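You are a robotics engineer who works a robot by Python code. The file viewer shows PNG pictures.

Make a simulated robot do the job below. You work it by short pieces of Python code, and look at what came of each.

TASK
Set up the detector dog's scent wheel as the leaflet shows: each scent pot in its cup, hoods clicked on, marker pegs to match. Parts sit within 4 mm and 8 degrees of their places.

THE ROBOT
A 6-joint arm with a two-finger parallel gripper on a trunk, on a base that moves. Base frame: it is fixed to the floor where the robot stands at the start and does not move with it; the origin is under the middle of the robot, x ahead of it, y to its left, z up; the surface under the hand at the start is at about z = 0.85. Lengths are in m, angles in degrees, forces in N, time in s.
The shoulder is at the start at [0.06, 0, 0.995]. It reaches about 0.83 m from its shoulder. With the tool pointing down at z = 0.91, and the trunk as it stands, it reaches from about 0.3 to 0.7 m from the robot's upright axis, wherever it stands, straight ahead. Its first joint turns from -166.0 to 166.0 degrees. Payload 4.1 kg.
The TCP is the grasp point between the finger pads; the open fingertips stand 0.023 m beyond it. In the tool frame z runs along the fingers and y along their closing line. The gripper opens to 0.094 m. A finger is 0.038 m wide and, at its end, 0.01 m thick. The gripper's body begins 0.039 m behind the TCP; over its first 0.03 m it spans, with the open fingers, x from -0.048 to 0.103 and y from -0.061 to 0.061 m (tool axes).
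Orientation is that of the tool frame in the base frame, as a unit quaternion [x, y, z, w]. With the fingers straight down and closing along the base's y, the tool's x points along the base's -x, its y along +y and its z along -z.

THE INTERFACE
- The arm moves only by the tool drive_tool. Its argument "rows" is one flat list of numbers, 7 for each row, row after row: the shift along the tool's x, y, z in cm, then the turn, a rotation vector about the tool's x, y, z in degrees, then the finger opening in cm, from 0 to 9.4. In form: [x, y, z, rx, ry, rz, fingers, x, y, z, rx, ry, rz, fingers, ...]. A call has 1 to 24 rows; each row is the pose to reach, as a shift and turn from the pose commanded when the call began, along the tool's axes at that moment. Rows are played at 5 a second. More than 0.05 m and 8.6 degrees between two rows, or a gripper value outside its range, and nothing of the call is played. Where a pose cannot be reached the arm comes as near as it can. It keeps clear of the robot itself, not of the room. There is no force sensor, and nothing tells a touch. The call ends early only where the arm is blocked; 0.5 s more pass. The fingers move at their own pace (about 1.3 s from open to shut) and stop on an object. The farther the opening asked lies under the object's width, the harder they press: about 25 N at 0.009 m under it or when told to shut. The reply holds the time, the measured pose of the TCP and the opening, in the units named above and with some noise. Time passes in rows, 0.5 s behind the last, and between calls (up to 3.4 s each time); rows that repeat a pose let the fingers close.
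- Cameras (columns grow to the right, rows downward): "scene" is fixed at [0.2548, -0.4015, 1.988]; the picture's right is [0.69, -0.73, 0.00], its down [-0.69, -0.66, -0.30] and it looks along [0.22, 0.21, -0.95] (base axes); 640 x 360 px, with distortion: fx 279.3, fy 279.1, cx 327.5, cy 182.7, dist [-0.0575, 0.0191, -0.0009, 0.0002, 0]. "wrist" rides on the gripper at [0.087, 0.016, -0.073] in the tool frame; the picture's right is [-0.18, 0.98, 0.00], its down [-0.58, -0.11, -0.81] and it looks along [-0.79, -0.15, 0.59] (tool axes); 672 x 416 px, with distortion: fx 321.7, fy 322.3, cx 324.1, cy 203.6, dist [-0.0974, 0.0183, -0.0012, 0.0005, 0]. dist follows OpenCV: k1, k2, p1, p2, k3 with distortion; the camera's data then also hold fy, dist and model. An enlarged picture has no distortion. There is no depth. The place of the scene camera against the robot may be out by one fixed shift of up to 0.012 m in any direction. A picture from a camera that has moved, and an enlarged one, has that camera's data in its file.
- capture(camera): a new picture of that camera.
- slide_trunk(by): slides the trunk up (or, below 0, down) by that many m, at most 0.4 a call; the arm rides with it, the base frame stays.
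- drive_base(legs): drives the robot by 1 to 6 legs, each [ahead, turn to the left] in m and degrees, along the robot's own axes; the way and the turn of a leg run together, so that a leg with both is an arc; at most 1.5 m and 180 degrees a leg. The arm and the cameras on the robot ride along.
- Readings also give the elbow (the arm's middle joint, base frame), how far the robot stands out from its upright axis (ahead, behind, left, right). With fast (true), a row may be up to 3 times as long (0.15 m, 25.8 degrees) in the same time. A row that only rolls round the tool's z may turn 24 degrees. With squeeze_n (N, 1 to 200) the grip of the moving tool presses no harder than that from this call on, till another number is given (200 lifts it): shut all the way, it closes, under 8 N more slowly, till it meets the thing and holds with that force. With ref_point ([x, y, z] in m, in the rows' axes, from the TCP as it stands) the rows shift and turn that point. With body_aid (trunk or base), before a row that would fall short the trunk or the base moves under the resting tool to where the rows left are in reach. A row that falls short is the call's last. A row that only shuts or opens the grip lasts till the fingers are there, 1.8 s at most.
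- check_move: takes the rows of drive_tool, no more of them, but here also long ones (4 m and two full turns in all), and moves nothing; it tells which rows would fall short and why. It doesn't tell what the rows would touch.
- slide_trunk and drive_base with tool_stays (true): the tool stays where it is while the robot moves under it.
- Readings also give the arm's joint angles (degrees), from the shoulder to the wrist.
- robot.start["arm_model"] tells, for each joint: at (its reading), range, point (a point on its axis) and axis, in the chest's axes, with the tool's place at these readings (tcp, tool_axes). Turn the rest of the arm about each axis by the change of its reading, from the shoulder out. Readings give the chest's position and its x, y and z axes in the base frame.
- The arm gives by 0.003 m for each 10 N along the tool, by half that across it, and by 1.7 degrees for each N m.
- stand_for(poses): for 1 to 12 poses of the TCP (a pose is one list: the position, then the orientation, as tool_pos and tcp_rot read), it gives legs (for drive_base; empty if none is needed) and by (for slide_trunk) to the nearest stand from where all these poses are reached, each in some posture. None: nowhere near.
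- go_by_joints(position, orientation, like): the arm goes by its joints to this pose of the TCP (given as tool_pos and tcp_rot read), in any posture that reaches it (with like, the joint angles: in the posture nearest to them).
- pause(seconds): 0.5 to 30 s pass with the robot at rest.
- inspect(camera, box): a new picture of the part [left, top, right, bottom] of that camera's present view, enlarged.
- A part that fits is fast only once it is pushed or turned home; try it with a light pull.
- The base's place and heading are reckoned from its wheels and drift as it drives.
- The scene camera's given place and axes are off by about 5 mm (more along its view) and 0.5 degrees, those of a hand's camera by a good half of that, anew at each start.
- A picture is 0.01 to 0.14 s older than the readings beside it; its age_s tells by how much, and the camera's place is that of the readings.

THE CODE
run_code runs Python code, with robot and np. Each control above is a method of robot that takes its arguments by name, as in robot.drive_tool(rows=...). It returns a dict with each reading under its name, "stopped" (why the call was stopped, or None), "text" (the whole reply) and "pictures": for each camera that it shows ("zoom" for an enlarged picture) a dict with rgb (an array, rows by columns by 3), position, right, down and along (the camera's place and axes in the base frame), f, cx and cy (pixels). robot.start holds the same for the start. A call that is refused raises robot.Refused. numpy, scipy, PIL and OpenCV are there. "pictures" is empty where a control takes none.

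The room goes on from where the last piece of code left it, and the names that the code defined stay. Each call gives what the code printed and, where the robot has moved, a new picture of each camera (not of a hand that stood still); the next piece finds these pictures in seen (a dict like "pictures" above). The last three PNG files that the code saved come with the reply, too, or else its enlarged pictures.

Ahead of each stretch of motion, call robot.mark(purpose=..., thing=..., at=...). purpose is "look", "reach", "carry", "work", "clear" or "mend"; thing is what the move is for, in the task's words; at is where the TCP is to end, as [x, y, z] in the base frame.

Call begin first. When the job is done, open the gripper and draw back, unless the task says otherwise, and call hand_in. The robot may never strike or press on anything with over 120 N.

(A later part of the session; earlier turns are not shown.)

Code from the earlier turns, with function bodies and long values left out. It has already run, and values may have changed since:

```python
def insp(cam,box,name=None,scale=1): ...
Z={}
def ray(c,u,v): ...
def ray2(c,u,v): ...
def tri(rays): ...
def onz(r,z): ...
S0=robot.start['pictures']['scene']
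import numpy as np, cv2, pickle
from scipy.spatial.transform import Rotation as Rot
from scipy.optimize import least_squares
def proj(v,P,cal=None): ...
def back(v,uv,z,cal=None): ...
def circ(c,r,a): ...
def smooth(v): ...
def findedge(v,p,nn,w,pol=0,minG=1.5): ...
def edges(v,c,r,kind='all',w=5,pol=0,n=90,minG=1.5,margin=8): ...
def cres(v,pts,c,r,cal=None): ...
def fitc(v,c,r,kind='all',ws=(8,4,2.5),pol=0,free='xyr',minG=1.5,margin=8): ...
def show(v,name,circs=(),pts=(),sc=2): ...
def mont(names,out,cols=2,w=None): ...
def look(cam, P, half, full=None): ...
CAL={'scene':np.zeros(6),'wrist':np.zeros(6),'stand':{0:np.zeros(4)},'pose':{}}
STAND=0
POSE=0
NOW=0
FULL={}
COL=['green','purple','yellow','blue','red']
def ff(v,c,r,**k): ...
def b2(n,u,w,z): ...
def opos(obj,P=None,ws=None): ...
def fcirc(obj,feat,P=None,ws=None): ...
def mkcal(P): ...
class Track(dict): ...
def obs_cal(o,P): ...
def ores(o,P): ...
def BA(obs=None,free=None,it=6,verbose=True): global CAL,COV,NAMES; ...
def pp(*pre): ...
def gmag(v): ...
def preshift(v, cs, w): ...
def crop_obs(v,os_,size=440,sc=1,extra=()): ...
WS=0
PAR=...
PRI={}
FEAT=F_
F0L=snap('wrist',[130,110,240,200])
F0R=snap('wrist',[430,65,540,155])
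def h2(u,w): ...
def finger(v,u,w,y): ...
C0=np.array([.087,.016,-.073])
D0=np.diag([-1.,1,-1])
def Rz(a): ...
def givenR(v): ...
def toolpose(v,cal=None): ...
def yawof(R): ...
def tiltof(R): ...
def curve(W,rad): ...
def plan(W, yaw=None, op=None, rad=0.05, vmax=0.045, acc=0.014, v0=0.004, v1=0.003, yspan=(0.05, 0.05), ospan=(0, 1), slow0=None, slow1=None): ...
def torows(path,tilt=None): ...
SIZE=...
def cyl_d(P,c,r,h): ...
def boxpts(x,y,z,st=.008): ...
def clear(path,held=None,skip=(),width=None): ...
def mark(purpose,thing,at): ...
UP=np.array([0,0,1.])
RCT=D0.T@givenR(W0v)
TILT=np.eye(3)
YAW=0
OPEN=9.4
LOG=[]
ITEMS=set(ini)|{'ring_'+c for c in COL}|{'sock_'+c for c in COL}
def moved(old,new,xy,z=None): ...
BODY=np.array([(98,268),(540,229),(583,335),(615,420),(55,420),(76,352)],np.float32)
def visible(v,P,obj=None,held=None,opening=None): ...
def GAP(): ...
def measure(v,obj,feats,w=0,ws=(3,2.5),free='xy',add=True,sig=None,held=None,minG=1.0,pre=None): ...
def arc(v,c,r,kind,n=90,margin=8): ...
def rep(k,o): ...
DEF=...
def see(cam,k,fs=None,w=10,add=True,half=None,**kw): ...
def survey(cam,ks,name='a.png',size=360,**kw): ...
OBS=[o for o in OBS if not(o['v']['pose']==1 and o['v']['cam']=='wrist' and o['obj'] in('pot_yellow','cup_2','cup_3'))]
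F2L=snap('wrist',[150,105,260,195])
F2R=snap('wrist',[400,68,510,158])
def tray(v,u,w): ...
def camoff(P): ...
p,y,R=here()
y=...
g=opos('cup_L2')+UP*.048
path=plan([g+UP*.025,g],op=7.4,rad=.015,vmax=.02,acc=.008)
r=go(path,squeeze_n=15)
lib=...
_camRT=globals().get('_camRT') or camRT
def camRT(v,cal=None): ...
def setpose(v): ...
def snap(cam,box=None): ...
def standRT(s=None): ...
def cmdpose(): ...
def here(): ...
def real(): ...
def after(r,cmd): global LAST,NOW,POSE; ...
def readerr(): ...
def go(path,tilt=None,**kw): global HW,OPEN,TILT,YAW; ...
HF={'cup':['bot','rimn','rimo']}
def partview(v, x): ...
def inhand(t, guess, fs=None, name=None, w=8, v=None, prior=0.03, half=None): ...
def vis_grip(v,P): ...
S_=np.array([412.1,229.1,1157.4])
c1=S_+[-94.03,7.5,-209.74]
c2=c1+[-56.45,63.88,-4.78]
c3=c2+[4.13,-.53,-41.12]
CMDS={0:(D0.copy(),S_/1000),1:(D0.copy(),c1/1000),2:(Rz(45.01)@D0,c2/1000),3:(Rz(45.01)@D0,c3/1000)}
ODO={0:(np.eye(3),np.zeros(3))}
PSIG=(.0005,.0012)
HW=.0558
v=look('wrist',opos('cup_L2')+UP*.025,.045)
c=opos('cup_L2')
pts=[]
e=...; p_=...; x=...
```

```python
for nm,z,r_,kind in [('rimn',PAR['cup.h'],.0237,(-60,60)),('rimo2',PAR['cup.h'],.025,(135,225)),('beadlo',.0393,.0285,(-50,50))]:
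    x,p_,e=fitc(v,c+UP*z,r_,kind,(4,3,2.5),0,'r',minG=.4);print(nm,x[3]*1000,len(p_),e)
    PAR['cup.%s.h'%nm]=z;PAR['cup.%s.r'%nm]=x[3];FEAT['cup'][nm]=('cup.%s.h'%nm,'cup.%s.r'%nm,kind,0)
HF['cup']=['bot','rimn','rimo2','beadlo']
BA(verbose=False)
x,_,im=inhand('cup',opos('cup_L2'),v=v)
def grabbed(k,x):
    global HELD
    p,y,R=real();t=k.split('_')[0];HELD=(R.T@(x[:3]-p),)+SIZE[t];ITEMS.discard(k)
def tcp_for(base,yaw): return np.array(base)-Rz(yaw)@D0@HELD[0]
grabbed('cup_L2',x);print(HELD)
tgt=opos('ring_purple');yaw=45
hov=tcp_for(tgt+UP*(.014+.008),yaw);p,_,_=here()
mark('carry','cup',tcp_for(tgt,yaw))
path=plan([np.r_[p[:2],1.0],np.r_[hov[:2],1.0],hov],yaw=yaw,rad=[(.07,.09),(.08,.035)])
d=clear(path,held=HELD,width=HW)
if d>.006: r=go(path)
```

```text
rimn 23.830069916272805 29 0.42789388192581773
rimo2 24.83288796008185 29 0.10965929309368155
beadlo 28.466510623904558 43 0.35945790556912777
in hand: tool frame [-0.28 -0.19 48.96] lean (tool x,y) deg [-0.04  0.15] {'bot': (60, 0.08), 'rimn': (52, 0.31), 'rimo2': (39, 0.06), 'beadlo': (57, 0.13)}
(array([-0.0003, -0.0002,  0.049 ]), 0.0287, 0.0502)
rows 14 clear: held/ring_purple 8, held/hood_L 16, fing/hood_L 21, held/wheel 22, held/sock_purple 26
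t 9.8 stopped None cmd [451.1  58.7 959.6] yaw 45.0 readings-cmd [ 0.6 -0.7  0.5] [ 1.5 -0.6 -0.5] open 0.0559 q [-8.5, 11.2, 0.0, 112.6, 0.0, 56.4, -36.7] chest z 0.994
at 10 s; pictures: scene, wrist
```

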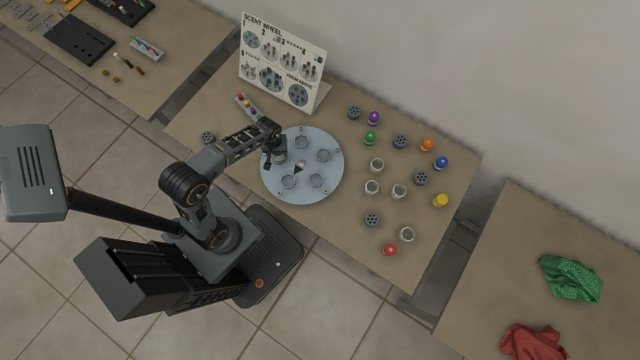

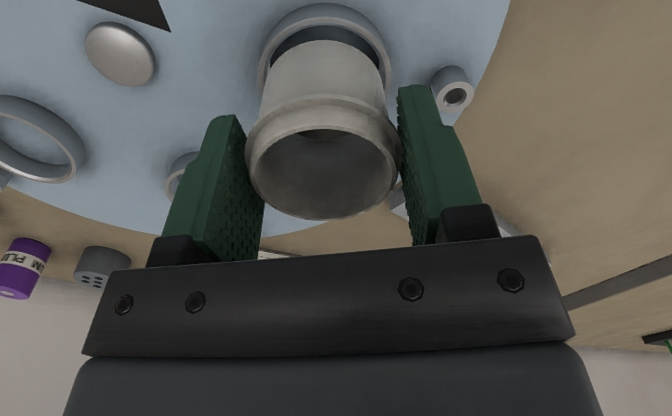

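```python
lib=r'''
def heldcyl():
    p,y,R=real();return (p+R@HELD[0],HELD[1],HELD[2])
def wheelcheck(ks=None):
    # the wheel's angle from the scene camera; a new state if it has turned
    global WS
    os_=[]
    for c in COL:
        k='sock_'+c
        if 'peg_'+c+'_w' in ITEMS: continue
        v=look('scene',opos(k)+UP*.01,.03);os_+=[o for o in measure(v,k,['top_out'],w=12,ws=(3,2.5),add=False) if len(o['pts'])>.8*o['n'] and o['e']<.3]
    W=np.array([PAR['W.x'],PAR['W.y']]);da=[]
    for o in os_:
        r=opos(o['obj'])[:2]-W;da.append((r[0]*o['d'][1]-r[1]*o['d'][0])/(r@r))
    print('wheel turn deg',[(o['obj'][5:],round(float(np.degrees(a)),2)) for o,a in zip(os_,da)])
    if da and abs(np.median(da))>np.radians(.05):
        th=PAR['W.th%d'%WS]+np.median(da);WS+=1;PAR['W.th%d'%WS]=th
        for o in os_: o['ws']=WS
        OBS.extend(os_);print('new wheel state',WS,np.degrees(th))
def cur(): return [o for o in OBS if 'v' in o and o['v']['cam']=='wrist' and o['v']['pose']==POSE]
'''
open('lib6.py','w').write(lib);exec(lib)
wheelcheck()
H=heldcyl()
survey('wrist',['ring_purple','sock_purple','ring_blue','pot_purple','hood_1'],held=(H[0],.0265,H[2]),size=400)
BA();pp('W','T','wrist','po%d'%POSE)
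x,v,im=inhand('cup',heldcyl()[0],name='b.png')
print('cup - ring',(x[:3]-opos('ring_purple'))*1000,'lean',np.degrees(x[3:]))
```

```text
wheel turn deg [('green', 0.01), ('yellow', 0.01), ('blue', -0.01), ('red', -0.01)]
ring_purple top_in[-0.44 0.25 n53/54 e0.15] top_out[-0.43 0.24 n62/64 e0.23] low_out[-0.39 0.24 n36/60 e0.13]
sock_purple top_in[-0.31 0.33 n83/90 e0.25] top_out[-0.31 0.32 n62/64 e0.14] low_out[-0.23 0.33 n40/41 e0.13]
ring_blue top_in[0.09 -0.50 n57/112 e0.34] top_out[0.07 -0.47 n54/102 e0.30] ch[0.80 -0.74 n60/60 e0.22] low_out[0.04 -0.49 n56/60 e0.20]
pot_purple dot[8.44 -3.22 n120/120 e0.34] top[13.03 -3.96 n52/60 e0.27] bot[5.06 -2.25 n51/60 e0.27]
BA chi 331.9 obs 142 par 123 bad []
T.z 852.99(1.70); W.Rr 97.71(0.15); W.Rs 160.52(0.25); W.th0 -2957.68(1.76); W.x 497.11(0.63); W.y -27.37(0.62); W.z 888.78(1.68); po4.0 0.34(0.43); po4.1 -0.22(0.43); po4.2 0.15(0.25); po4.3 -0.43(0.73); po4.4 3.82(0.65); po4.5 1.78(0.64); wrist.0 0.87(0.21); wrist.1 1.33(1.35); wrist.2 2.33(1.04); wrist.3 -3.61(0.68); wrist.4 -2.90(1.49); wrist.5 -0.93(1.19)
in hand: tool frame [ 0.1  -0.23 48.96] lean (tool x,y) deg [-0.19  0.12] {'bot': (59, 0.11), 'rimn': (54, 0.36), 'rimo2': (36, 0.05), 'beadlo': (57, 0.13)}
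cup - ring [ 0.4975 -0.1867 21.7433] lean [-0.2421  0.2631]
at 10 s; pictures: a.png, b.png
```

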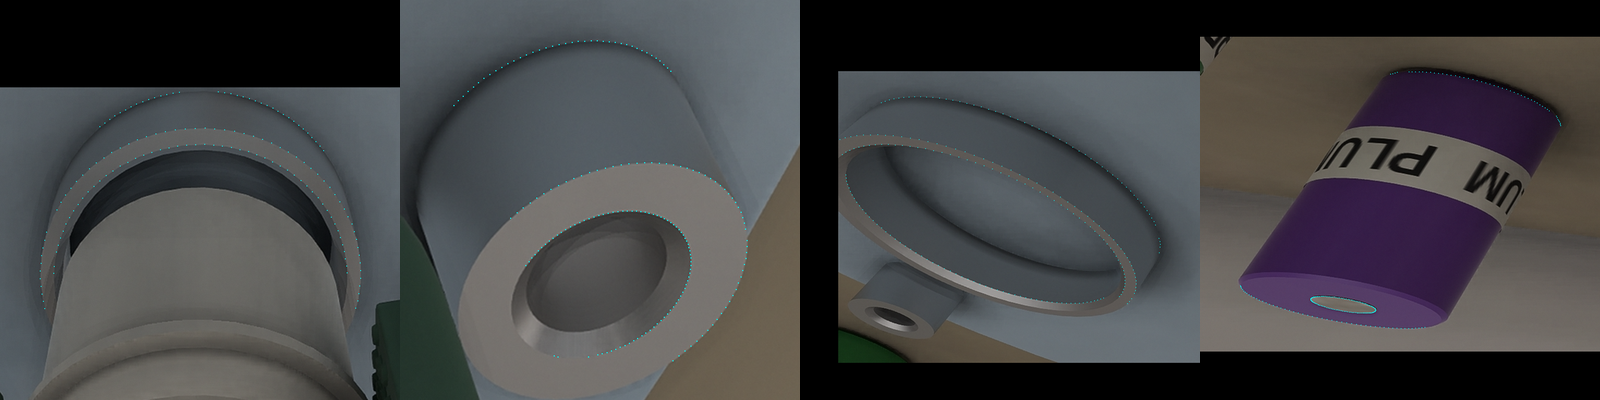

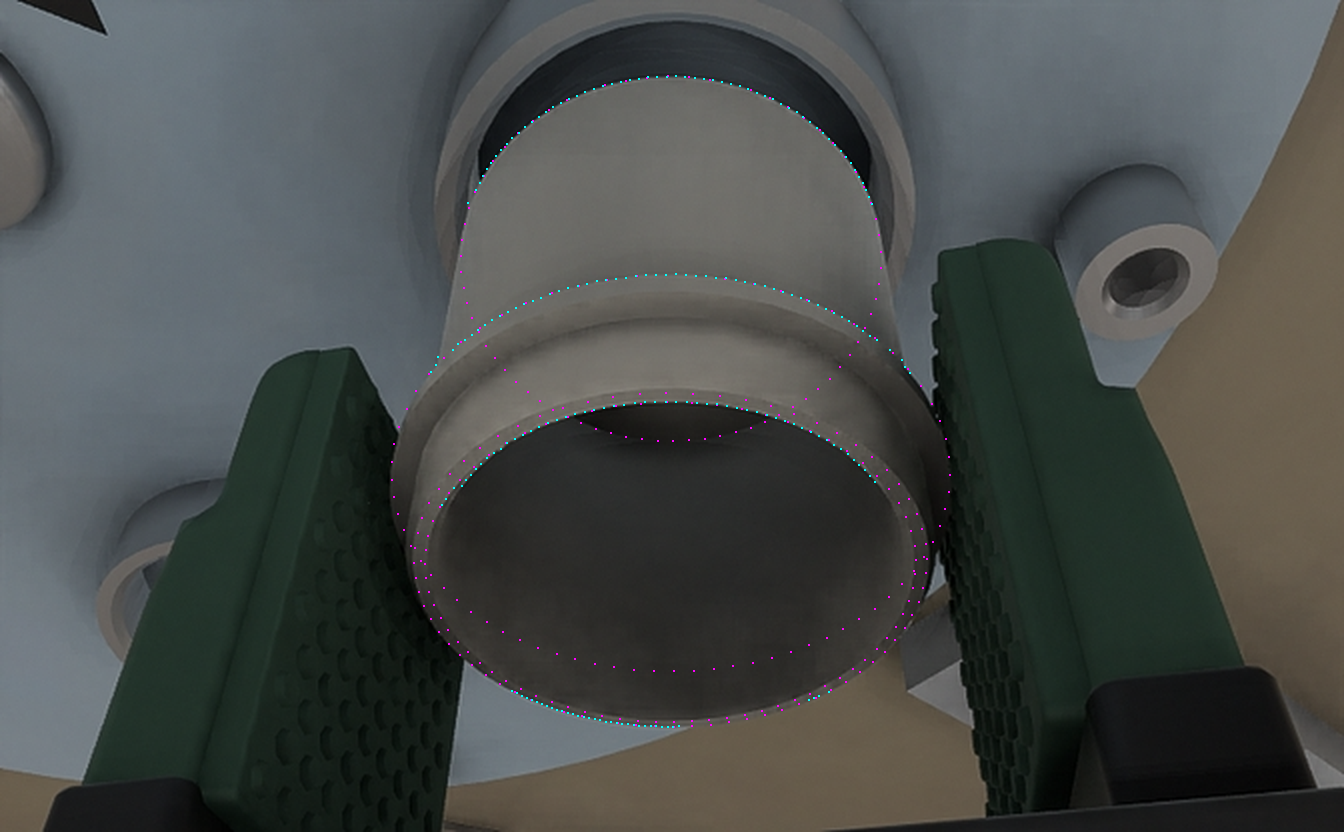

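```python
def insert(x,tgt,gap,over=.0015,vslow=.006,hold=0,**kw):
    p,y,R=here();d=tgt-x[:3];end=p+d-UP*over
    mid=np.r_[end[:2],p[2]-gap*.6]
    path=plan([mid,end],rad=gap*.3,vmax=.012,acc=.004,v0=.003,v1=.002,slow1=(abs(d[2])+over,vslow) if vslow else None)
    path+=[path[-1]]*hold
    return go(path,**kw)
r=insert(x,opos('ring_purple'),.008,over=.002)
H=heldcyl()
survey('wrist',['ring_purple','sock_purple'],held=(H[0]+UP*.002,.0265,H[2]),size=400,name=None)
PRI['po%d.2'%POSE]=(0,.005)
BA(free=lambda k:k.startswith('po%d.'%POSE));pp('po%d'%POSE)
x,v,im=inhand('cup',heldcyl()[0],name='b.png')
print('cup - ring',(x[:3]-opos('ring_purple'))*1000,'lean',np.degrees(x[3:]))
```

```text
t 11.1 stopped None cmd [450.6  58.8 935.9] yaw 45.0 readings-cmd [ 0.5 -1.   1.4] [ 0.6 -1.3  2.6] open 0.0559 q [-8.6, 13.1, 0.0, 114.2, 0.0, 52.8, -36.6] chest z 0.9942
ring_purple top_in[-0.73 -0.69 n36/54 e0.45] top_out[-0.78 -0.62 n29/51 e0.38] low_out[-0.50 -0.74 n47/60 e0.35]
sock_purple top_out[-0.31 -2.34 n29/30 e0.24]
BA chi 2.6 obs 146 par 6 bad []
po5.0 -0.24(0.15); po5.1 0.15(0.13); po5.2 2.18(0.13); po5.3 0.14(0.99); po5.4 0.09(1.10); po5.5 0.84(0.67)
in hand: tool frame [-0.32 -0.37 49.21] lean (tool x,y) deg [0.07 0.22] {'bot': (21, 1.24), 'rimn': (53, 0.19), 'rimo2': (59, 0.06), 'beadlo': (59, 0.11)}
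cup - ring [0.322  0.5778 0.0846] lean [-0.1005 -0.2023]
at 11 s; pictures: scene, wrist, b.png
```

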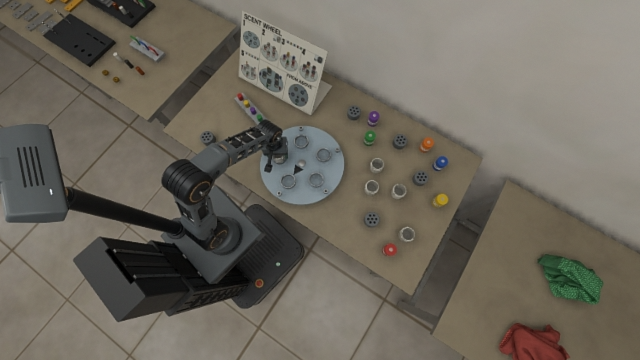

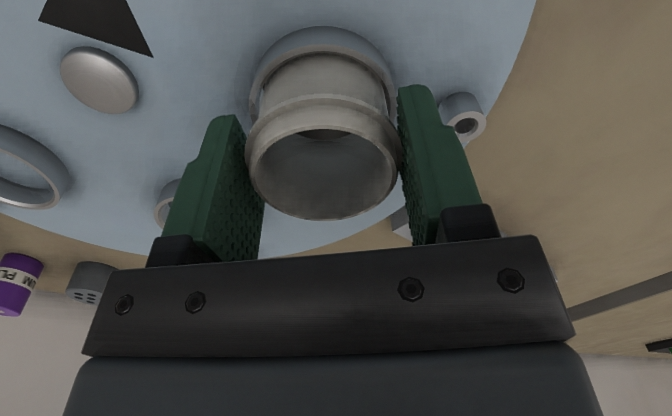

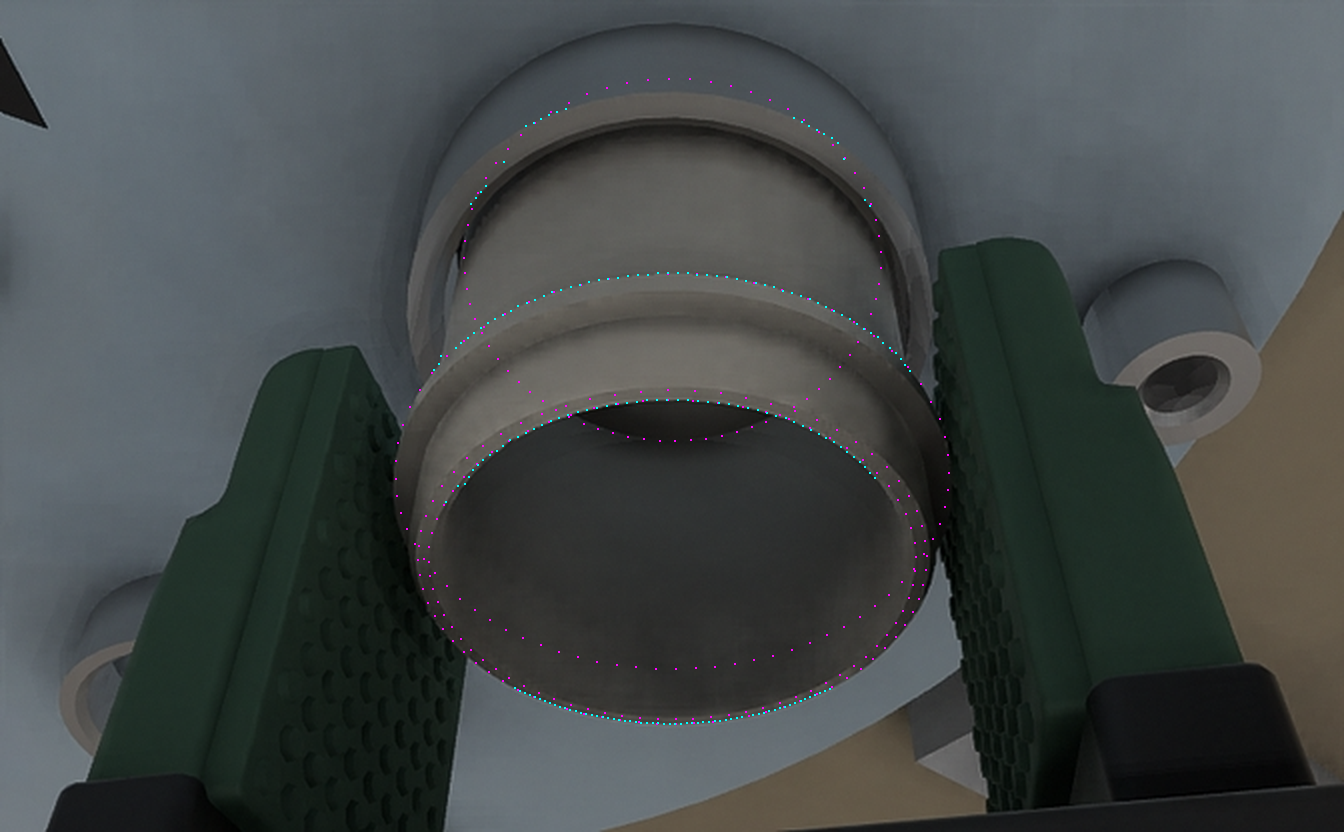

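```python
S0v=dict(S0,cam='scene',stand=0,pose=0)
zt=PAR['T.z']
e1=back(Z['leg4'],h2(900,545),zt)[0];e2=back(Z['leg3'],h2(858,463),zt)[0];e3=back(Z['leg2'],h2(690,470),zt)[0];print(e1,e2,e3)
T_=(e3-e2)[:2];T_/=np.linalg.norm(T_);N_=np.array([T_[1],-T_[0]]);TA=np.degrees(np.arctan2(N_[1],N_[0]));print('normal',TA,'edge n',N_@e1[:2],N_@e2[:2])
nt=lambda p:np.array([N_@p[:2],T_@p[:2]]);xy=lambda q:N_*q[0]+T_*q[1]
for u,w in[(575,287),(565,305),(598,329)]: print('leg',nt(back(Z['leg3'],h2(u,w),0)[0]))
for k in sorted(ITEMS): print(k,nt(opos(k)),end='; ')
print()
def standinfo(ax,hd,ks):
    f=np.array([np.cos(np.radians(hd)),np.sin(np.radians(hd))]);l=np.array([-f[1],f[0]]);ax=np.array(ax);sh=ax+.06*f
    print('axis',ax,'hd',hd,' '.join('%s r%.3f(%.2f,%.2f)'%(k,np.linalg.norm(nt(opos(k))-sh),(nt(opos(k))-ax)@f,(nt(opos(k))-ax)@l) for k in ks))
    print('  wheel gap to plate front',(nt(np.array([PAR['W.x'],PAR['W.y']]))-ax)@f-.178-.176)
Tp=np.array([0,-.43]);hd=15;f=np.array([np.cos(np.radians(hd)),np.sin(np.radians(hd))])
rg=['ring_'+c for c in COL]
standinfo(Tp+f*.085,hd,['cup_1','cup_2','cup_3','cup_4','pot_red','pot_yellow','pot_green','hood_4']+rg)
standinfo(Tp+f*.175,hd,['pot_blue','pot_purple','pot_green','hood_1','hood_2','hood_3','hood_4']+rg)
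```

```text
[0.269  0.0523 0.853 ] [ 0.4119 -0.7006  0.853 ] [0.2088 0.3815 0.853 ]
normal 10.62910672353065 edge n 0.2740404200094449 0.27559227078551846
leg [ 0.3361 -0.6979]
leg [ 0.3163 -0.6981]
leg [ 0.3146 -0.7363]
cup_1 [ 0.6499 -0.3878]; cup_2 [ 0.5528 -0.4189]; cup_3 [ 0.5996 -0.5206]; cup_4 [ 0.4619 -0.6327]; hood_1 [ 0.82   -0.1717]; hood_2 [ 0.8066 -0.4167]; hood_3 [ 0.7046 -0.5713]; hood_4 [ 0.4404 -0.4864]; hood_L [0.3582 0.3071]; peg_blue [0.5468 0.1168]; peg_green [0.5601 0.1649]; peg_purple [0.5734 0.2129]; peg_red [0.6001 0.3089]; peg_yellow [0.5868 0.2609]; pot_blue [ 0.8019 -0.6107]; pot_green [ 0.7391 -0.2986]; pot_orange [ 0.847 -0.522]; pot_purple [ 0.8319 -0.2641]; pot_red [ 0.3717 -0.6033]; pot_yellow [ 0.6544 -0.6812]; ring_blue [ 0.5625 -0.1762]; ring_green [ 0.3858 -0.1184]; ring_purple [ 0.4535 -0.0256]; ring_red [ 0.4532 -0.2115]; ring_yellow [ 0.5627 -0.0613]; sock_blue [ 0.6132 -0.2132]; sock_green [ 0.323  -0.1183]; sock_purple [0.4342 0.0342]; sock_red [ 0.4337 -0.2712]; sock_yellow [ 0.6135 -0.0244]; 
axis [ 0.0821 -0.408 ] hd 15 cup_1 r0.510(0.55,-0.13) cup_2 r0.414(0.45,-0.13) cup_3 r0.477(0.47,-0.24) cup_4 r0.402(0.31,-0.32) pot_red r0.313(0.23,-0.26) pot_yellow r0.590(0.48,-0.41) pot_green r0.606(0.66,-0.06) hood_4 r0.315(0.33,-0.17) ring_green r0.368(0.37,0.20) ring_purple r0.483(0.46,0.27) ring_yellow r0.537(0.55,0.21) ring_blue r0.475(0.52,0.10) ring_red r0.362(0.41,0.09)
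  wheel gap to plate front 0.10865167164349399
axis [ 0.169  -0.3847] hd 15 pot_blue r0.624(0.55,-0.38) pot_purple r0.614(0.67,-0.06) pot_green r0.517(0.57,-0.06) hood_1 r0.625(0.68,0.04) hood_2 r0.582(0.61,-0.20) hood_3 r0.519(0.47,-0.32) hood_4 r0.243(0.24,-0.17) ring_green r0.297(0.28,0.20) ring_purple r0.411(0.37,0.27) ring_yellow r0.455(0.46,0.21) ring_blue r0.387(0.43,0.10) ring_red r0.276(0.32,0.09)
  wheel gap to plate front 0.018651671643494017
at 11 s; pictures: none, as the robot has not moved
```

```python
lib=r'''
def newstand(r,sig):
    # after a trunk or base move: the commanded pose keeps its place on the robot
    global STAND,YAW,CAL
    ch=np.array(r['chest position']);ax=np.array(r['chest axes']);hd=np.arctan2(ax[0][1],ax[0][0])
    Ro0,to0=ODO[STAND];Rs0,ts0=standRT()
    Ro=Rot.from_rotvec([0,0,hd]).as_matrix();to=np.array([ch[0],ch[1],ch[2]-.994])
    Rs=Rs0@Ro0.T@Ro;ts=Rs0@Ro0.T@(to-to0)+ts0
    a0=CAL['stand'][STAND][2];a=np.arctan2(Rs[1,0],Rs[0,0]);YAW+=np.degrees(a-a0)
    STAND+=1;ODO[STAND]=(Ro,to)
    for i,x in enumerate([ts[0],ts[1],a,ts[2]]): PAR['st%d.%d'%(STAND,i)]=float(x);PRI['st%d.%d'%(STAND,i)]=(float(x),sig[i])
    CAL=mkcal(PAR);after(r,CMDS[POSE]);p,y,R=here();a,b=readerr()
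    print('t',r['t'],'stopped',r['stopped'],'odo',r['robot x, y, heading'],'chest',ch,np.degrees(hd),'cmd',np.round(p*1000,1),'yaw %.1f'%y,'readings-cmd',np.round(a*1000,1),np.round(b*1000,1),r['trunk travel left (down, up)'])
    if r['stopped']: print(r['text'])
def placed(t,c,x):
    k='%s_%s_w'%(t,c);PAR[k+'.x'],PAR[k+'.y'],PAR[k+'.z']=[float(a) for a in x[:3]];ITEMS.add(k);return k
'''
open('lib7.py','w').write(lib);exec(lib)
k=placed('cup','purple',x);HELD=None
p,y,R=here()
mark('clear','cup',p+UP*.16)
r=go([(p,y,7.6)])
r=robot.slide_trunk(by=0.16);newstand(r,[.0005,.0005,.001,.002])
print(r['text'])
```

```text
t 12.1 stopped None cmd [450.6  58.8 935.9] yaw 45.0 readings-cmd [-0.7  0.5 -0.5] [-1.6 -0.4  0.7] open 0.0762 q [-8.6, 13.3, 0.0, 114.4, 0.0, 52.5, -36.6] chest z 0.994
t 14.6 stopped None odo [0.0019, 0.0044, -0.2] chest [0.0006 0.001  1.153 ] 0.0 cmd [ 451.2   59.8 1094.9] yaw 45.0 readings-cmd [-0.7 -1.   0.7] [-1.3 -0.7  0.8] [-0.585, 0.005]
t: 14.6
tool_pos: [0.4499, 0.0591, 1.0957]
tcp_rot: [-0.383, 0.924, 0.001, -0.002]
opening: 0.0762
joint angles: [-8.6, 13.1, 0.0, 114.3, 0.0, 52.8, -36.5]
elbow: [0.1672, 0.0145, 1.4504]
trunk travel left (down, up): [-0.585, 0.005]
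robot x, y, heading: [0.0019, 0.0044, -0.2]
stands out: [0.504, 0.255, 0.272, 0.268]
chest position: [0.0006, 0.001, 1.153]
chest axes: [[1.0, 0.0, 0.0001], [0.0, 1.0, -0.0001], [-0.0001, 0.0001, 1.0]]
at 15 s; pictures: scene, wrist
```

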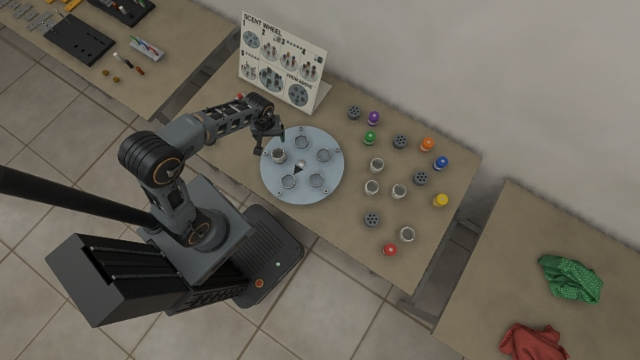

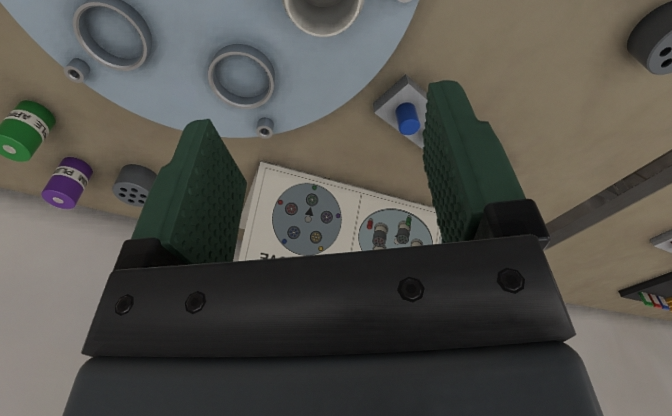

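```python
for i in range(3): PRI['st1.%d'%i]=(0,.0004)
PRI['st1.3']=(.16,.001)
survey('wrist',['ring_blue','ring_yellow','sock_blue','sock_yellow','pot_green','pot_purple','peg_blue','hood_L','hood_1'],size=360,w=12)
BA();pp('W','T','wrist','scene','st1','po%d'%POSE,'po4')
```

```text
ring_blue top_in[1.77 -0.32 n114/120 e0.59] top_out[1.76 -0.30 n116/120 e0.58] ch[1.99 -0.36 n60/60 e0.15] low_out[1.75 -0.23 n29/40 e0.13]
ring_yellow top_in[1.87 -0.05 n118/120 e0.42] top_out[1.87 -0.05 n120/120 e0.40] ch[2.02 -0.04 n60/60 e0.08] low_out[1.82 -0.05 n48/60 e0.19]
sock_blue top_in[2.06 -0.49 n118/120 e0.33] top_out[2.03 -0.49 n117/120 e0.47] low_out[2.05 -0.48 n51/60 e0.32]
sock_yellow top_in[2.17 0.10 n117/120 e0.28] top_out[2.14 0.09 n118/120 e0.44]
pot_green dot[3.00 -1.21 n120/120 e0.20] top[3.25 -1.28 n53/60 e0.47] bot[1.09 -0.09 n45/60 e0.34]
pot_purple dot[4.00 -1.19 n120/120 e0.20] top[4.47 -1.25 n47/60 e0.35] bot[3.38 -1.09 n47/60 e0.36]
peg_blue top[2.21 0.57 n42/46 e0.40] bot[2.17 0.40 n54/60 e0.52]
hood_L sh[2.06 0.06 n32/34 e0.10] bot[2.18 0.15 n45/45 e0.24]
hood_1 sh[3.14 -0.66 n23/24 e0.07] bot[3.10 -0.67 n25/25 e0.07]
BA chi 431.4 obs 171 par 139 bad [('pot_green', 'bot', 'w', 7, np.float64(7.8))]
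T.z 852.73(1.69); W.Rr 97.77(0.13); W.Rs 160.63(0.21); W.th0 -2957.81(1.38); W.x 497.28(0.50); W.y -27.57(0.50); W.z 888.66(1.68); po4.0 0.44(0.30); po4.1 -0.40(0.30); po4.2 0.15(0.24); po4.3 -0.52(0.65); po4.4 3.43(0.57); po4.5 1.29(0.54); po7.0 -0.05(0.36); po7.1 0.27(0.37); po7.2 -0.20(0.45); po7.3 0.19(0.59); po7.4 2.12(0.56); po7.5 1.00(0.61); scene.0 7.33(0.83); scene.1 -3.23(0.91); scene.2 2.67(2.07); scene.3 -2.70(0.26); scene.4 -3.64(0.48); scene.5 -2.61(1.32); st1.0 -0.03(0.33); st1.1 0.18(0.34); st1.2 0.18(0.38); st1.3 159.20(0.50); wrist.0 0.89(0.21); wrist.1 1.35(1.35); wrist.2 2.37(1.04); wrist.3 -3.07(0.58); wrist.4 -2.46(1.19); wrist.5 -0.94(0.96)
at 15 s; pictures: a.png
```

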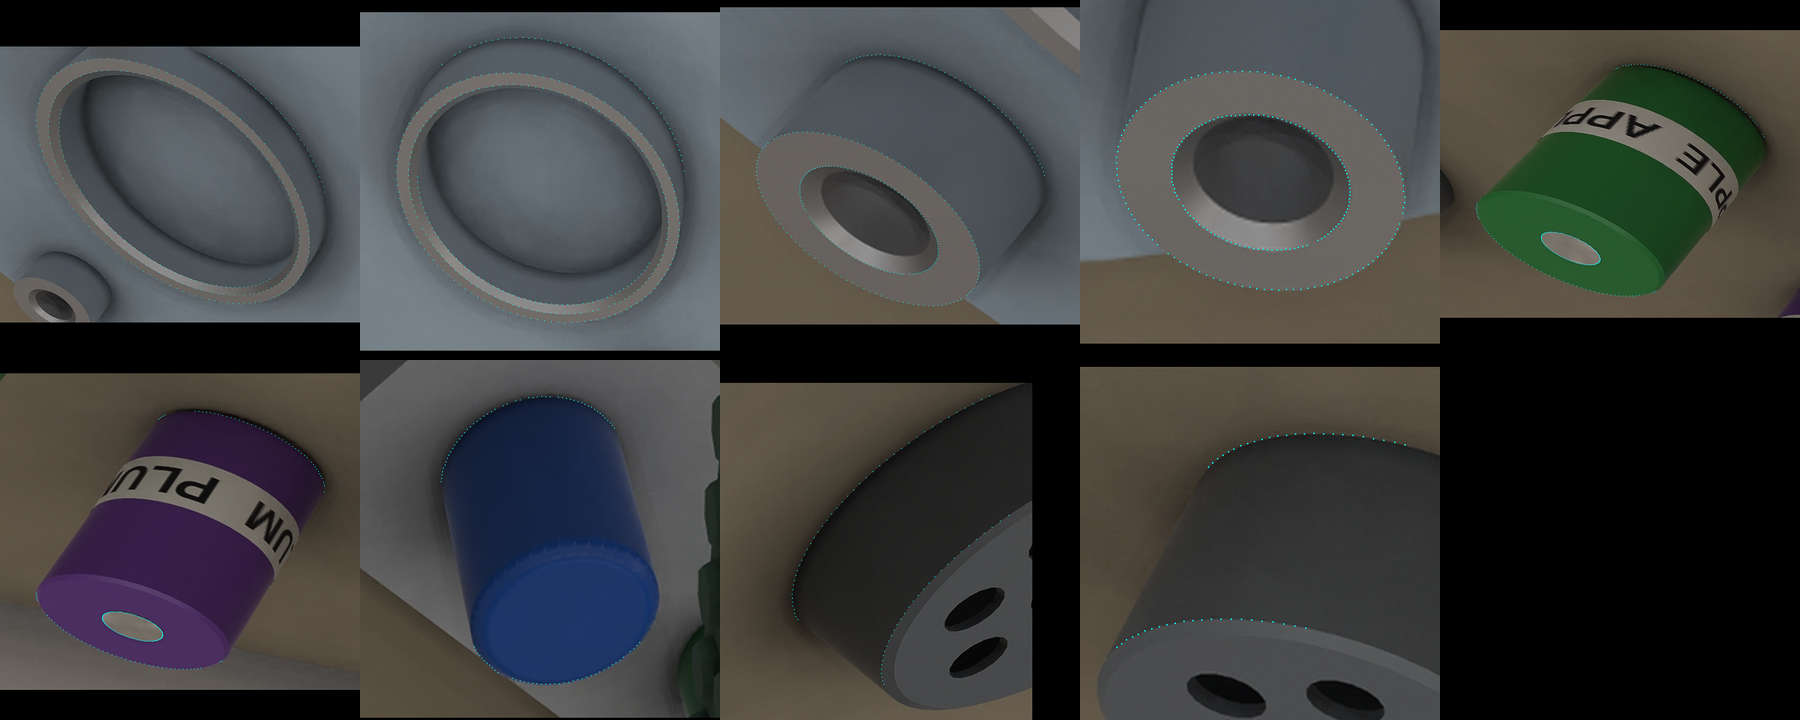

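```python
mark('reach','cup',opos('cup_2')+UP*.048)
r=robot.drive_base(legs=[[0,100.6],[-0.43,0],[0,-75],[0.085,0]])
newstand(r,[.02,.02,.04,.0005]);print(r['text'])
print('axis (n,t)',nt(np.array(r['chest position'])))
```

```text
t 25.5 stopped None odo [0.1572, -0.3798, 26.7] chest [ 0.1567 -0.3792  1.1524] 26.500990627392827 cmd [ 533.  -126.2 1094.5] yaw 71.5 readings-cmd [-0.1  0.8  2.1] [1.1 1.9 2.6] [-0.583, 0.007]
t: 25.5
tool_pos: [0.5348, -0.1236, 1.0969]
tcp_rot: [-0.585, 0.811, -0.001, -0.002]
opening: 0.0762
joint angles: [-8.6, 13.1, 0.0, 114.3, 0.0, 52.9, -36.5]
elbow: [0.2991, -0.2902, 1.4438]
trunk travel left (down, up): [-0.583, 0.007]
robot x, y, heading: [0.1572, -0.3798, 26.7]
stands out: [0.503, 0.257, 0.272, 0.268]
chest position: [0.1567, -0.3792, 1.1524]
chest axes: [[0.8949, 0.4462, 0.0014], [-0.4462, 0.8949, -0.0001], [-0.0012, -0.0005, 1.0]]
axis (n,t) [ 0.0841 -0.4016]
at 26 s; pictures: scene, wrist
```

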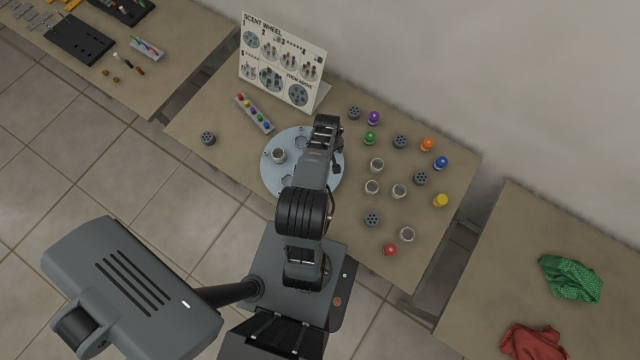

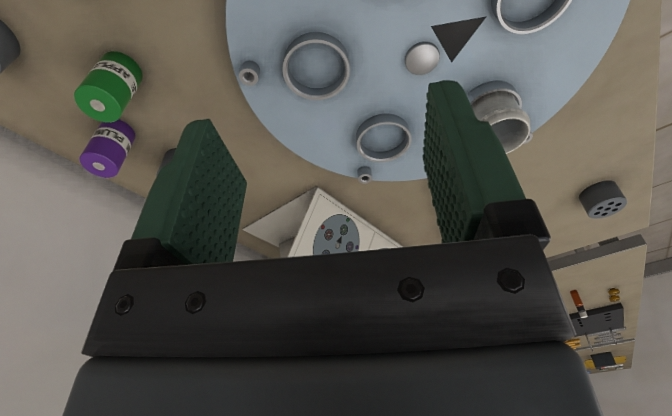

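```python
OBS=[o for o in OBS if not(o.get('obj')=='pot_green' and o['feat']=='bot' and o['v']['cam']=='wrist')]
DEF['pot']=['dot','top']
show(FULL[('wrist',POSE)],'b.png',[np.r_[fcirc(k,'top_out')] for k in ITEMS if k[:4] in('ring','sock')]+[np.r_[fcirc(k,'top')] for k in('pot_green','pot_purple')])
o=survey('wrist',['ring_blue','ring_yellow'],name=None,w=60,half=.06,add=False)
```

```text
ring_blue top_in[-8.94 5.87 n118/120 e0.35] top_out[-8.96 5.88 n120/120 e0.39] ch[-9.03 5.71 n60/60 e0.16] low_out[-8.90 5.90 n53/60 e0.12]
ring_yellow top_in[-9.72 5.23 n116/120 e0.31] top_out[-9.76 5.26 n120/120 e0.36] ch[-9.77 5.09 n60/60 e0.16] low_out[-9.69 5.34 n51/60 e0.11]
at 26 s; pictures: b.png
```

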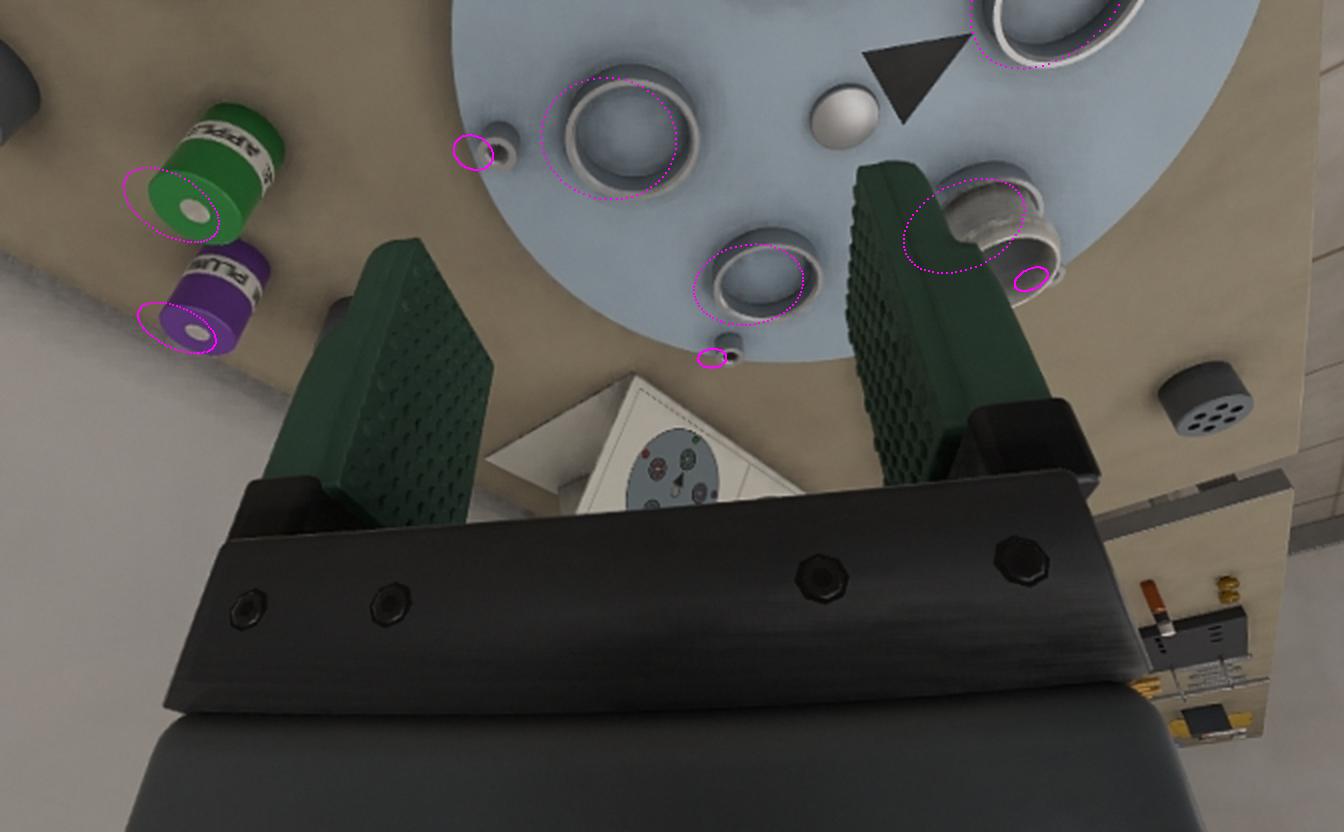

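```python
lib=r'''
def local(extra=()):
    BA(obs=[o for o in OBS if 'v' in o and o['v']['cam']=='wrist' and o['v']['stand']==STAND] if 'st' in extra else cur(),free=lambda k:k.startswith('po%d.'%POSE) or any(k.startswith(e) for e in extra if e!='st') or ('st' in extra and (k.startswith('st%d.'%STAND) or (k[:2]=='po' and k[2].isdigit()))))
def check_scene(ks):
    for k in ks:
        v,o=see('scene',k,w=8,add=False)
        if not o: print(k,'not seen')
GH={'cup':.048,'pot':.0715,'hood':.036,'peg':.033}
GO={'cup':7.6,'pot':6.4,'hood':7.8,'peg':3.8}
def reach(k,yaw,via=(),ztop=None,rad=None,dry=False,rise=0,op=None,ospan=(0,.6),gap=.012,**kw):
    t=k.split('_')[0];c=opos(k);g=c+UP*GH[t];hov=c+UP*(SIZE[t][1]+.022+gap);p,y,R=here()
    W=[]
    if rise: W.append(np.r_[p[:2],ztop])
    W+=list(via);W+=[np.r_[hov[:2],ztop],hov]
    path=plan(W,yaw=yaw,op=op or GO[t],rad=rad or .08,ospan=ospan,**kw)
    d=clear(path)
    if dry or d<.005: print(robot.check_move(rows=torows(path))['text']);return
    mark('reach',NAME(k),g)
    return go(path)
def NAME(k):
    t,c=k.split('_')[:2]
    return {'cup':'cup','hood':'hood','pot':c+' scent pot','peg':c+' marker peg'}[t]
'''
open('lib8.py','w').write(lib);exec(lib)
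OBS+=o;local(['st'])
survey('wrist',['sock_blue','sock_yellow','ring_green','pot_green','pot_purple','hood_L'],size=300,w=12)
BA();pp('W','st2','po%d'%POSE)
check_scene(['cup_1','cup_2','cup_3','cup_4'])
r=reach('cup_1',20,ztop=1.02,rad=.12)
```

```text
BA chi 2.2 obs 8 par 10 bad []
sock_blue top_in[-0.03 0.16 n117/120 e0.19] top_out[-0.03 0.16 n120/120 e0.20] low_out[0.01 0.17 n44/60 e0.26]
sock_yellow top_in[0.00 0.25 n113/120 e0.24] top_out[-0.01 0.24 n118/120 e0.21] low_out[0.02 0.24 n53/60 e0.28]
ring_green top_in[0.14 -0.18 n65/65 e0.39] top_out[0.14 -0.19 n64/65 e0.39] ch[0.23 -0.18 n44/44 e0.15]
pot_green dot[0.27 0.21 n120/120 e0.11] top[0.09 0.22 n60/60 e0.39]
pot_purple dot[0.72 0.33 n120/120 e0.12] top[0.72 0.32 n48/60 e0.40]
BA chi 421.2 obs 191 par 149 bad []
W.Rr 97.75(0.13); W.Rs 160.59(0.21); W.th0 -2957.82(1.38); W.x 497.21(0.50); W.y -27.52(0.50); W.z 888.59(1.68); po8.0 0.00(0.50); po8.1 -0.00(0.50); po8.2 0.52(0.38); po8.3 -0.23(0.55); po8.4 1.79(0.51); po8.5 0.00(1.20); st2.0 162.93(0.81); st2.1 -383.00(0.87); st2.2 455.06(1.32); st2.3 159.12(0.38)
cup_1 rim[0.11 -0.03 n118/120 e0.36] bot[0.05 -0.02 n60/60 e0.28] rimo[0.05 -0.03 n60/60 e0.20]
cup_2 rim[0.07 -0.05 n112/120 e0.33] bot[-0.02 -0.05 n60/60 e0.19] rimo[0.05 -0.04 n54/60 e0.28]
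cup_3 rim[0.10 -0.07 n118/120 e0.37] bot[0.01 -0.06 n59/60 e0.24] rimo[0.05 -0.09 n58/60 e0.25]
cup_4 rim[0.11 -0.00 n119/120 e0.35] bot[0.08 0.10 n58/60 e0.26] rimo[-0.01 -0.05 n56/60 e0.36]
rows 13 clear: fing/cup_1 14, fing/cup_2 57, fing/cup_3 62, fing/pot_green 64, body/pot_green 68
t 28.5 stopped None cmd [ 710.5 -261.6  936.9] yaw 20.0 readings-cmd [ 1.7  2.2 -0. ] [0.2 2.7 1.8] open 0.0762 q [15.2, 46.6, 0.0, 91.5, 0.1, 42.3, -9.2] chest z 1.1518
at 29 s; pictures: scene, wrist, a.png
```

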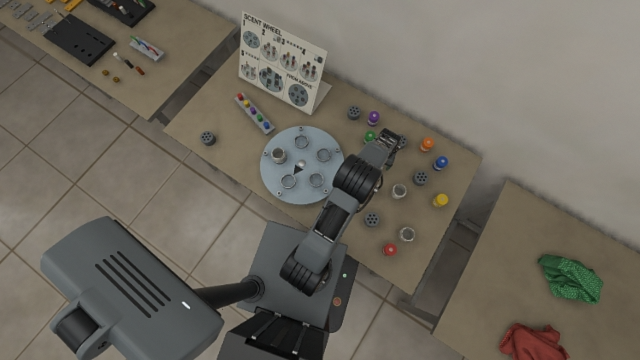

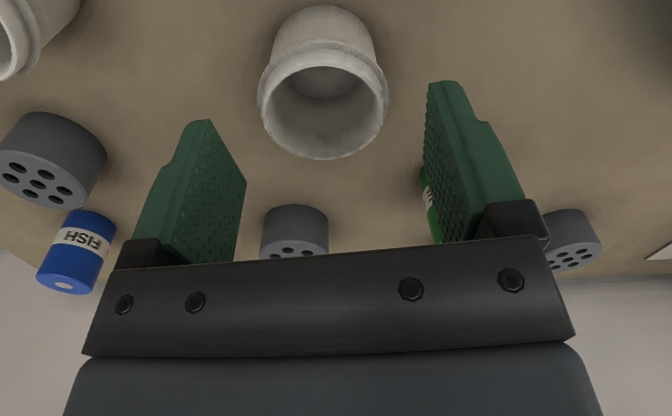

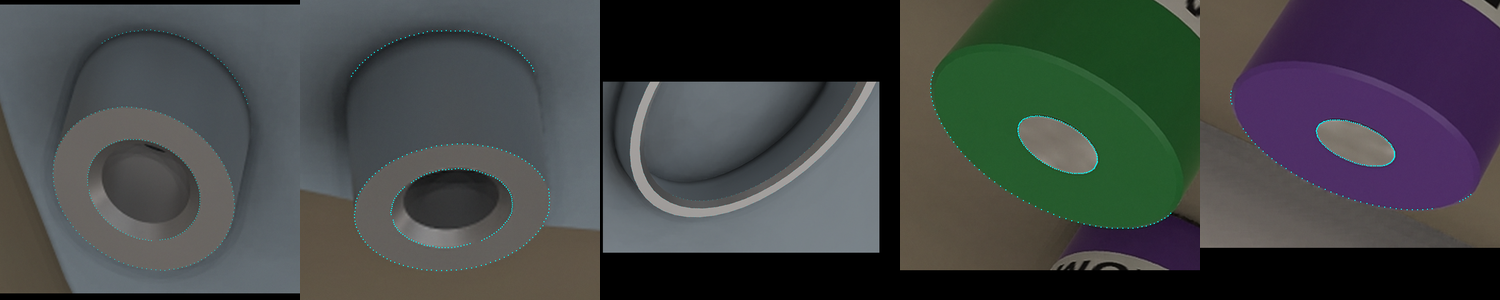

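```python
lib=r'''
HWID={'cup':.0559,'pot':.0435,'hood':.058,'peg':.022}
def near(p,n=5,maxd=.26,skip=()):
    ks=[k for k in ITEMS if k not in skip and not k.endswith('_w') and np.hypot(*(opos(k)-p)[:2])<maxd]
    return sorted(ks,key=lambda k:np.hypot(*(opos(k)-p)[:2]))
def grasp(k,sq=15,others=(),gh=None,name=None):
    t=k.split('_')[0];p,y,R=here()
    v,o=see('wrist',k,fs={'cup':['bot','rimo','rimn'],'pot':['dot','top'],'hood':['hole','sh','bot'],'peg':['top','bot']}[t],w=14,add=False)
    assert len(o)>=2 and max(np.hypot(*q['d'][:2]) for q in o)<.004,'part not where expected'
    OBS.extend([q for q in o if q['feat']!='rimn'])
    if others: survey('wrist',others,name=None)
    local()
    q,_,_=real();g=opos(k)+UP*(gh or GH[t])+(p-q);print('tracking',np.round((q-p)*1000,2))
    path=plan([np.r_[g[:2],p[2]-.008],g],op=OPEN,rad=.006,vmax=.02,acc=.008)
    assert clear(path)>.003
    path.append((path[-1][0],y,HWID[t]*100-1.5))
    r=go(path,squeeze_n=sq)
    PAR['po%d.0'%POSE],PAR['po%d.1'%POSE],PAR['po%d.2'%POSE]=(q-p);CAL['pose'][POSE][:3]=q-p
    x,v,im=inhand(t,opos(k),name=name)
    grabbed(k,x)
    return r,x
def carry(t,c,base,yaw,ztop,gap,via=(),rad=None,dry=False,skip=(),**kw):
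    # base: where the part's base centre is to end; gap: hover height over that
    hov=tcp_for(base+UP*gap,yaw);p,_,_=here()
    path=plan([np.r_[p[:2],ztop]]+list(via)+[np.r_[hov[:2],ztop],hov],yaw=yaw,rad=rad or [(.07,.08)]+[.08]*len(via)+[(.08,.04)],**kw)
    d=clear(path,held=HELD,width=HW,skip=skip)
    if dry or d<.005: print(robot.check_move(rows=torows(path))['text']);return
    mark('carry',{'cup':'cup','hood':'hood','pot':c+' scent pot','peg':c+' marker peg'}[t],tcp_for(base,yaw))
    return go(path)
def align(t,c,marks,name='b.png',hr=None):
    wheelcheck();H=heldcyl()
    o=survey('wrist',marks,held=(H[0],hr or H[1]-.002,H[2]),size=300,name='a.png' if name else None)
    local();pp('po%d.'%POSE)
    x,v,im=inhand(t,heldcyl()[0],name=name)
    return x
def seated(t,c,marks,fs=None,name='b.png',hr=None):
    H=heldcyl();PRI['po%d.2'%POSE]=(0,.006)
    q=[PAR['po%d.%d'%(POSE-1,i)] for i in range(6)]
    for i in range(6):
        PAR['po%d.%d'%(POSE,i)]=q[i]
        if i>2: PRI['po%d.%d'%(POSE,i)]=(q[i],.003)
    PAR['po%d.2'%POSE]+=LASTOVER;CAL['pose'][POSE]=np.array([PAR['po%d.%d'%(POSE,i)] for i in range(6)])
    H=heldcyl()
    o=survey('wrist',marks,held=(H[0],hr or H[1]-.002,H[2]),name=None,w=14)
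    local();pp('po%d.'%POSE)
    x,v,im=inhand(t,heldcyl()[0],fs=fs,name=name)
    d=x[:3]-opos('ring_'+c if t!='peg' else 'sock_'+c);print('part - place',np.round(d*1000,2),'lean',np.round(np.degrees(x[3:]),2))
    for q in o: OBS.remove(q) if any(q is z for z in OBS) and False else None
    return x,d
def insert(x,tgt,gap,over=.0015,vslow=.006,hold=0,**kw):
    global LASTOVER
    LASTOVER=over
    p,y,R=here();d=tgt-x[:3];end=p+d-UP*over;print('insert by',np.round(d*1000,2),'lean',np.round(np.degrees(x[3:]),2))
    assert np.hypot(*d[:2])<.006
    mid=np.r_[end[:2],p[2]-gap*.6]
    path=plan([mid,end],rad=gap*.3,vmax=vslow,acc=.004,v0=.003,v1=.002)
    path+=[path[-1]]*hold
    return go(path,**kw)
'''
open('lib9.py','w').write(lib);exec(lib)
r,x=grasp('cup_1',others=['hood_3','pot_blue','hood_2'])
assert abs(r['opening']-.0559)<.002
r=carry('cup','yellow',opos('ring_yellow'),20,1.0,.022)
x=align('cup','yellow',['ring_yellow','sock_yellow','sock_blue','pot_purple','pot_green'])
print('cup - ring',(x[:3]-opos('ring_yellow'))*1000,'lean',np.degrees(x[3:]))
```

```text
cup_1 bot[1.01 -0.33 n60/60 e0.10] rimo[0.95 -0.32 n60/60 e0.14] rimn[1.12 -0.14 n39/60 e0.49]
hood_3 hole[1.42 -0.19 n120/120 e0.17] sh[1.21 -0.12 n56/60 e0.22] bot[1.46 -0.15 n60/60 e0.18]
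pot_blue top[4.84 -1.54 n19/19 e0.13]
hood_2 sh[1.59 0.03 n49/51 e0.11] bot[1.72 0.01 n60/60 e0.12]
BA chi 30.2 obs 8 par 6 bad []
tracking [-0.82  0.24  0.19]
rows 4 clear: fing/cup_1 9, body/cup_2 37, body/cup_1 37, body/pot_green 40, body/cup_3 49
t 31.1 stopped None cmd [ 711.3 -261.8  900.5] yaw 20.0 readings-cmd [1.2 2.  1.7] [1.3 0.3 1.4] open 0.0557 q [15.3, 51.4, 0.0, 90.1, 0.1, 38.9, -9.3] chest z 1.1518
in hand: tool frame [ 0.18 -0.1  48.02] lean (tool x,y) deg [0.02 0.04] {'bot': (60, 0.08), 'rimn': (51, 0.36), 'rimo2': (27, 0.07), 'beadlo': (58, 0.11)}
rows 15 clear: held/ring_yellow 8, held/wheel 22, held/sock_yellow 26, fing/ring_yellow 33, body/cup_2 40
t 34.6 stopped None cmd [564.6  43.6 958.6] yaw 20.0 readings-cmd [-0.6  0.8 -0.1] [ 1.6  1.2 -0.5] open 0.0557 q [-22.8, 48.0, 0.0, 84.1, 0.4, 48.1, 28.7] chest z 1.1518
wheel turn deg [('purple', 0.01), ('blue', -0.01), ('red', -0.0)]
ring_yellow top_out[0.92 0.51 n61/62 e0.22] low_out[0.95 0.52 n43/60 e0.17]
sock_blue top_in[1.47 0.40 n115/120 e0.35] top_out[1.45 0.41 n120/120 e0.42] low_out[1.51 0.42 n53/60 e0.23]
pot_green dot[3.44 -0.61 n93/93 e0.17] top[4.86 -0.99 n34/35 e0.20]
BA chi 20.7 obs 7 par 6 bad []
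po11.0 -0.46(0.09); po11.1 -0.52(0.13); po11.2 0.55(0.09); po11.3 0.72(0.84); po11.4 4.35(0.47); po11.5 -1.26(0.24)
in hand: tool frame [-0.25 -0.24 49.36] lean (tool x,y) deg [-0.53  0.  ] {'bot': (60, 0.25), 'rimn': (55, 0.28), 'rimo2': (39, 0.15), 'beadlo': (58, 0.22)}
cup - ring [-0.5254 -0.5324 20.8443] lean [-0.1389  0.7426]
at 35 s; pictures: scene, wrist, a.png, b.png
```

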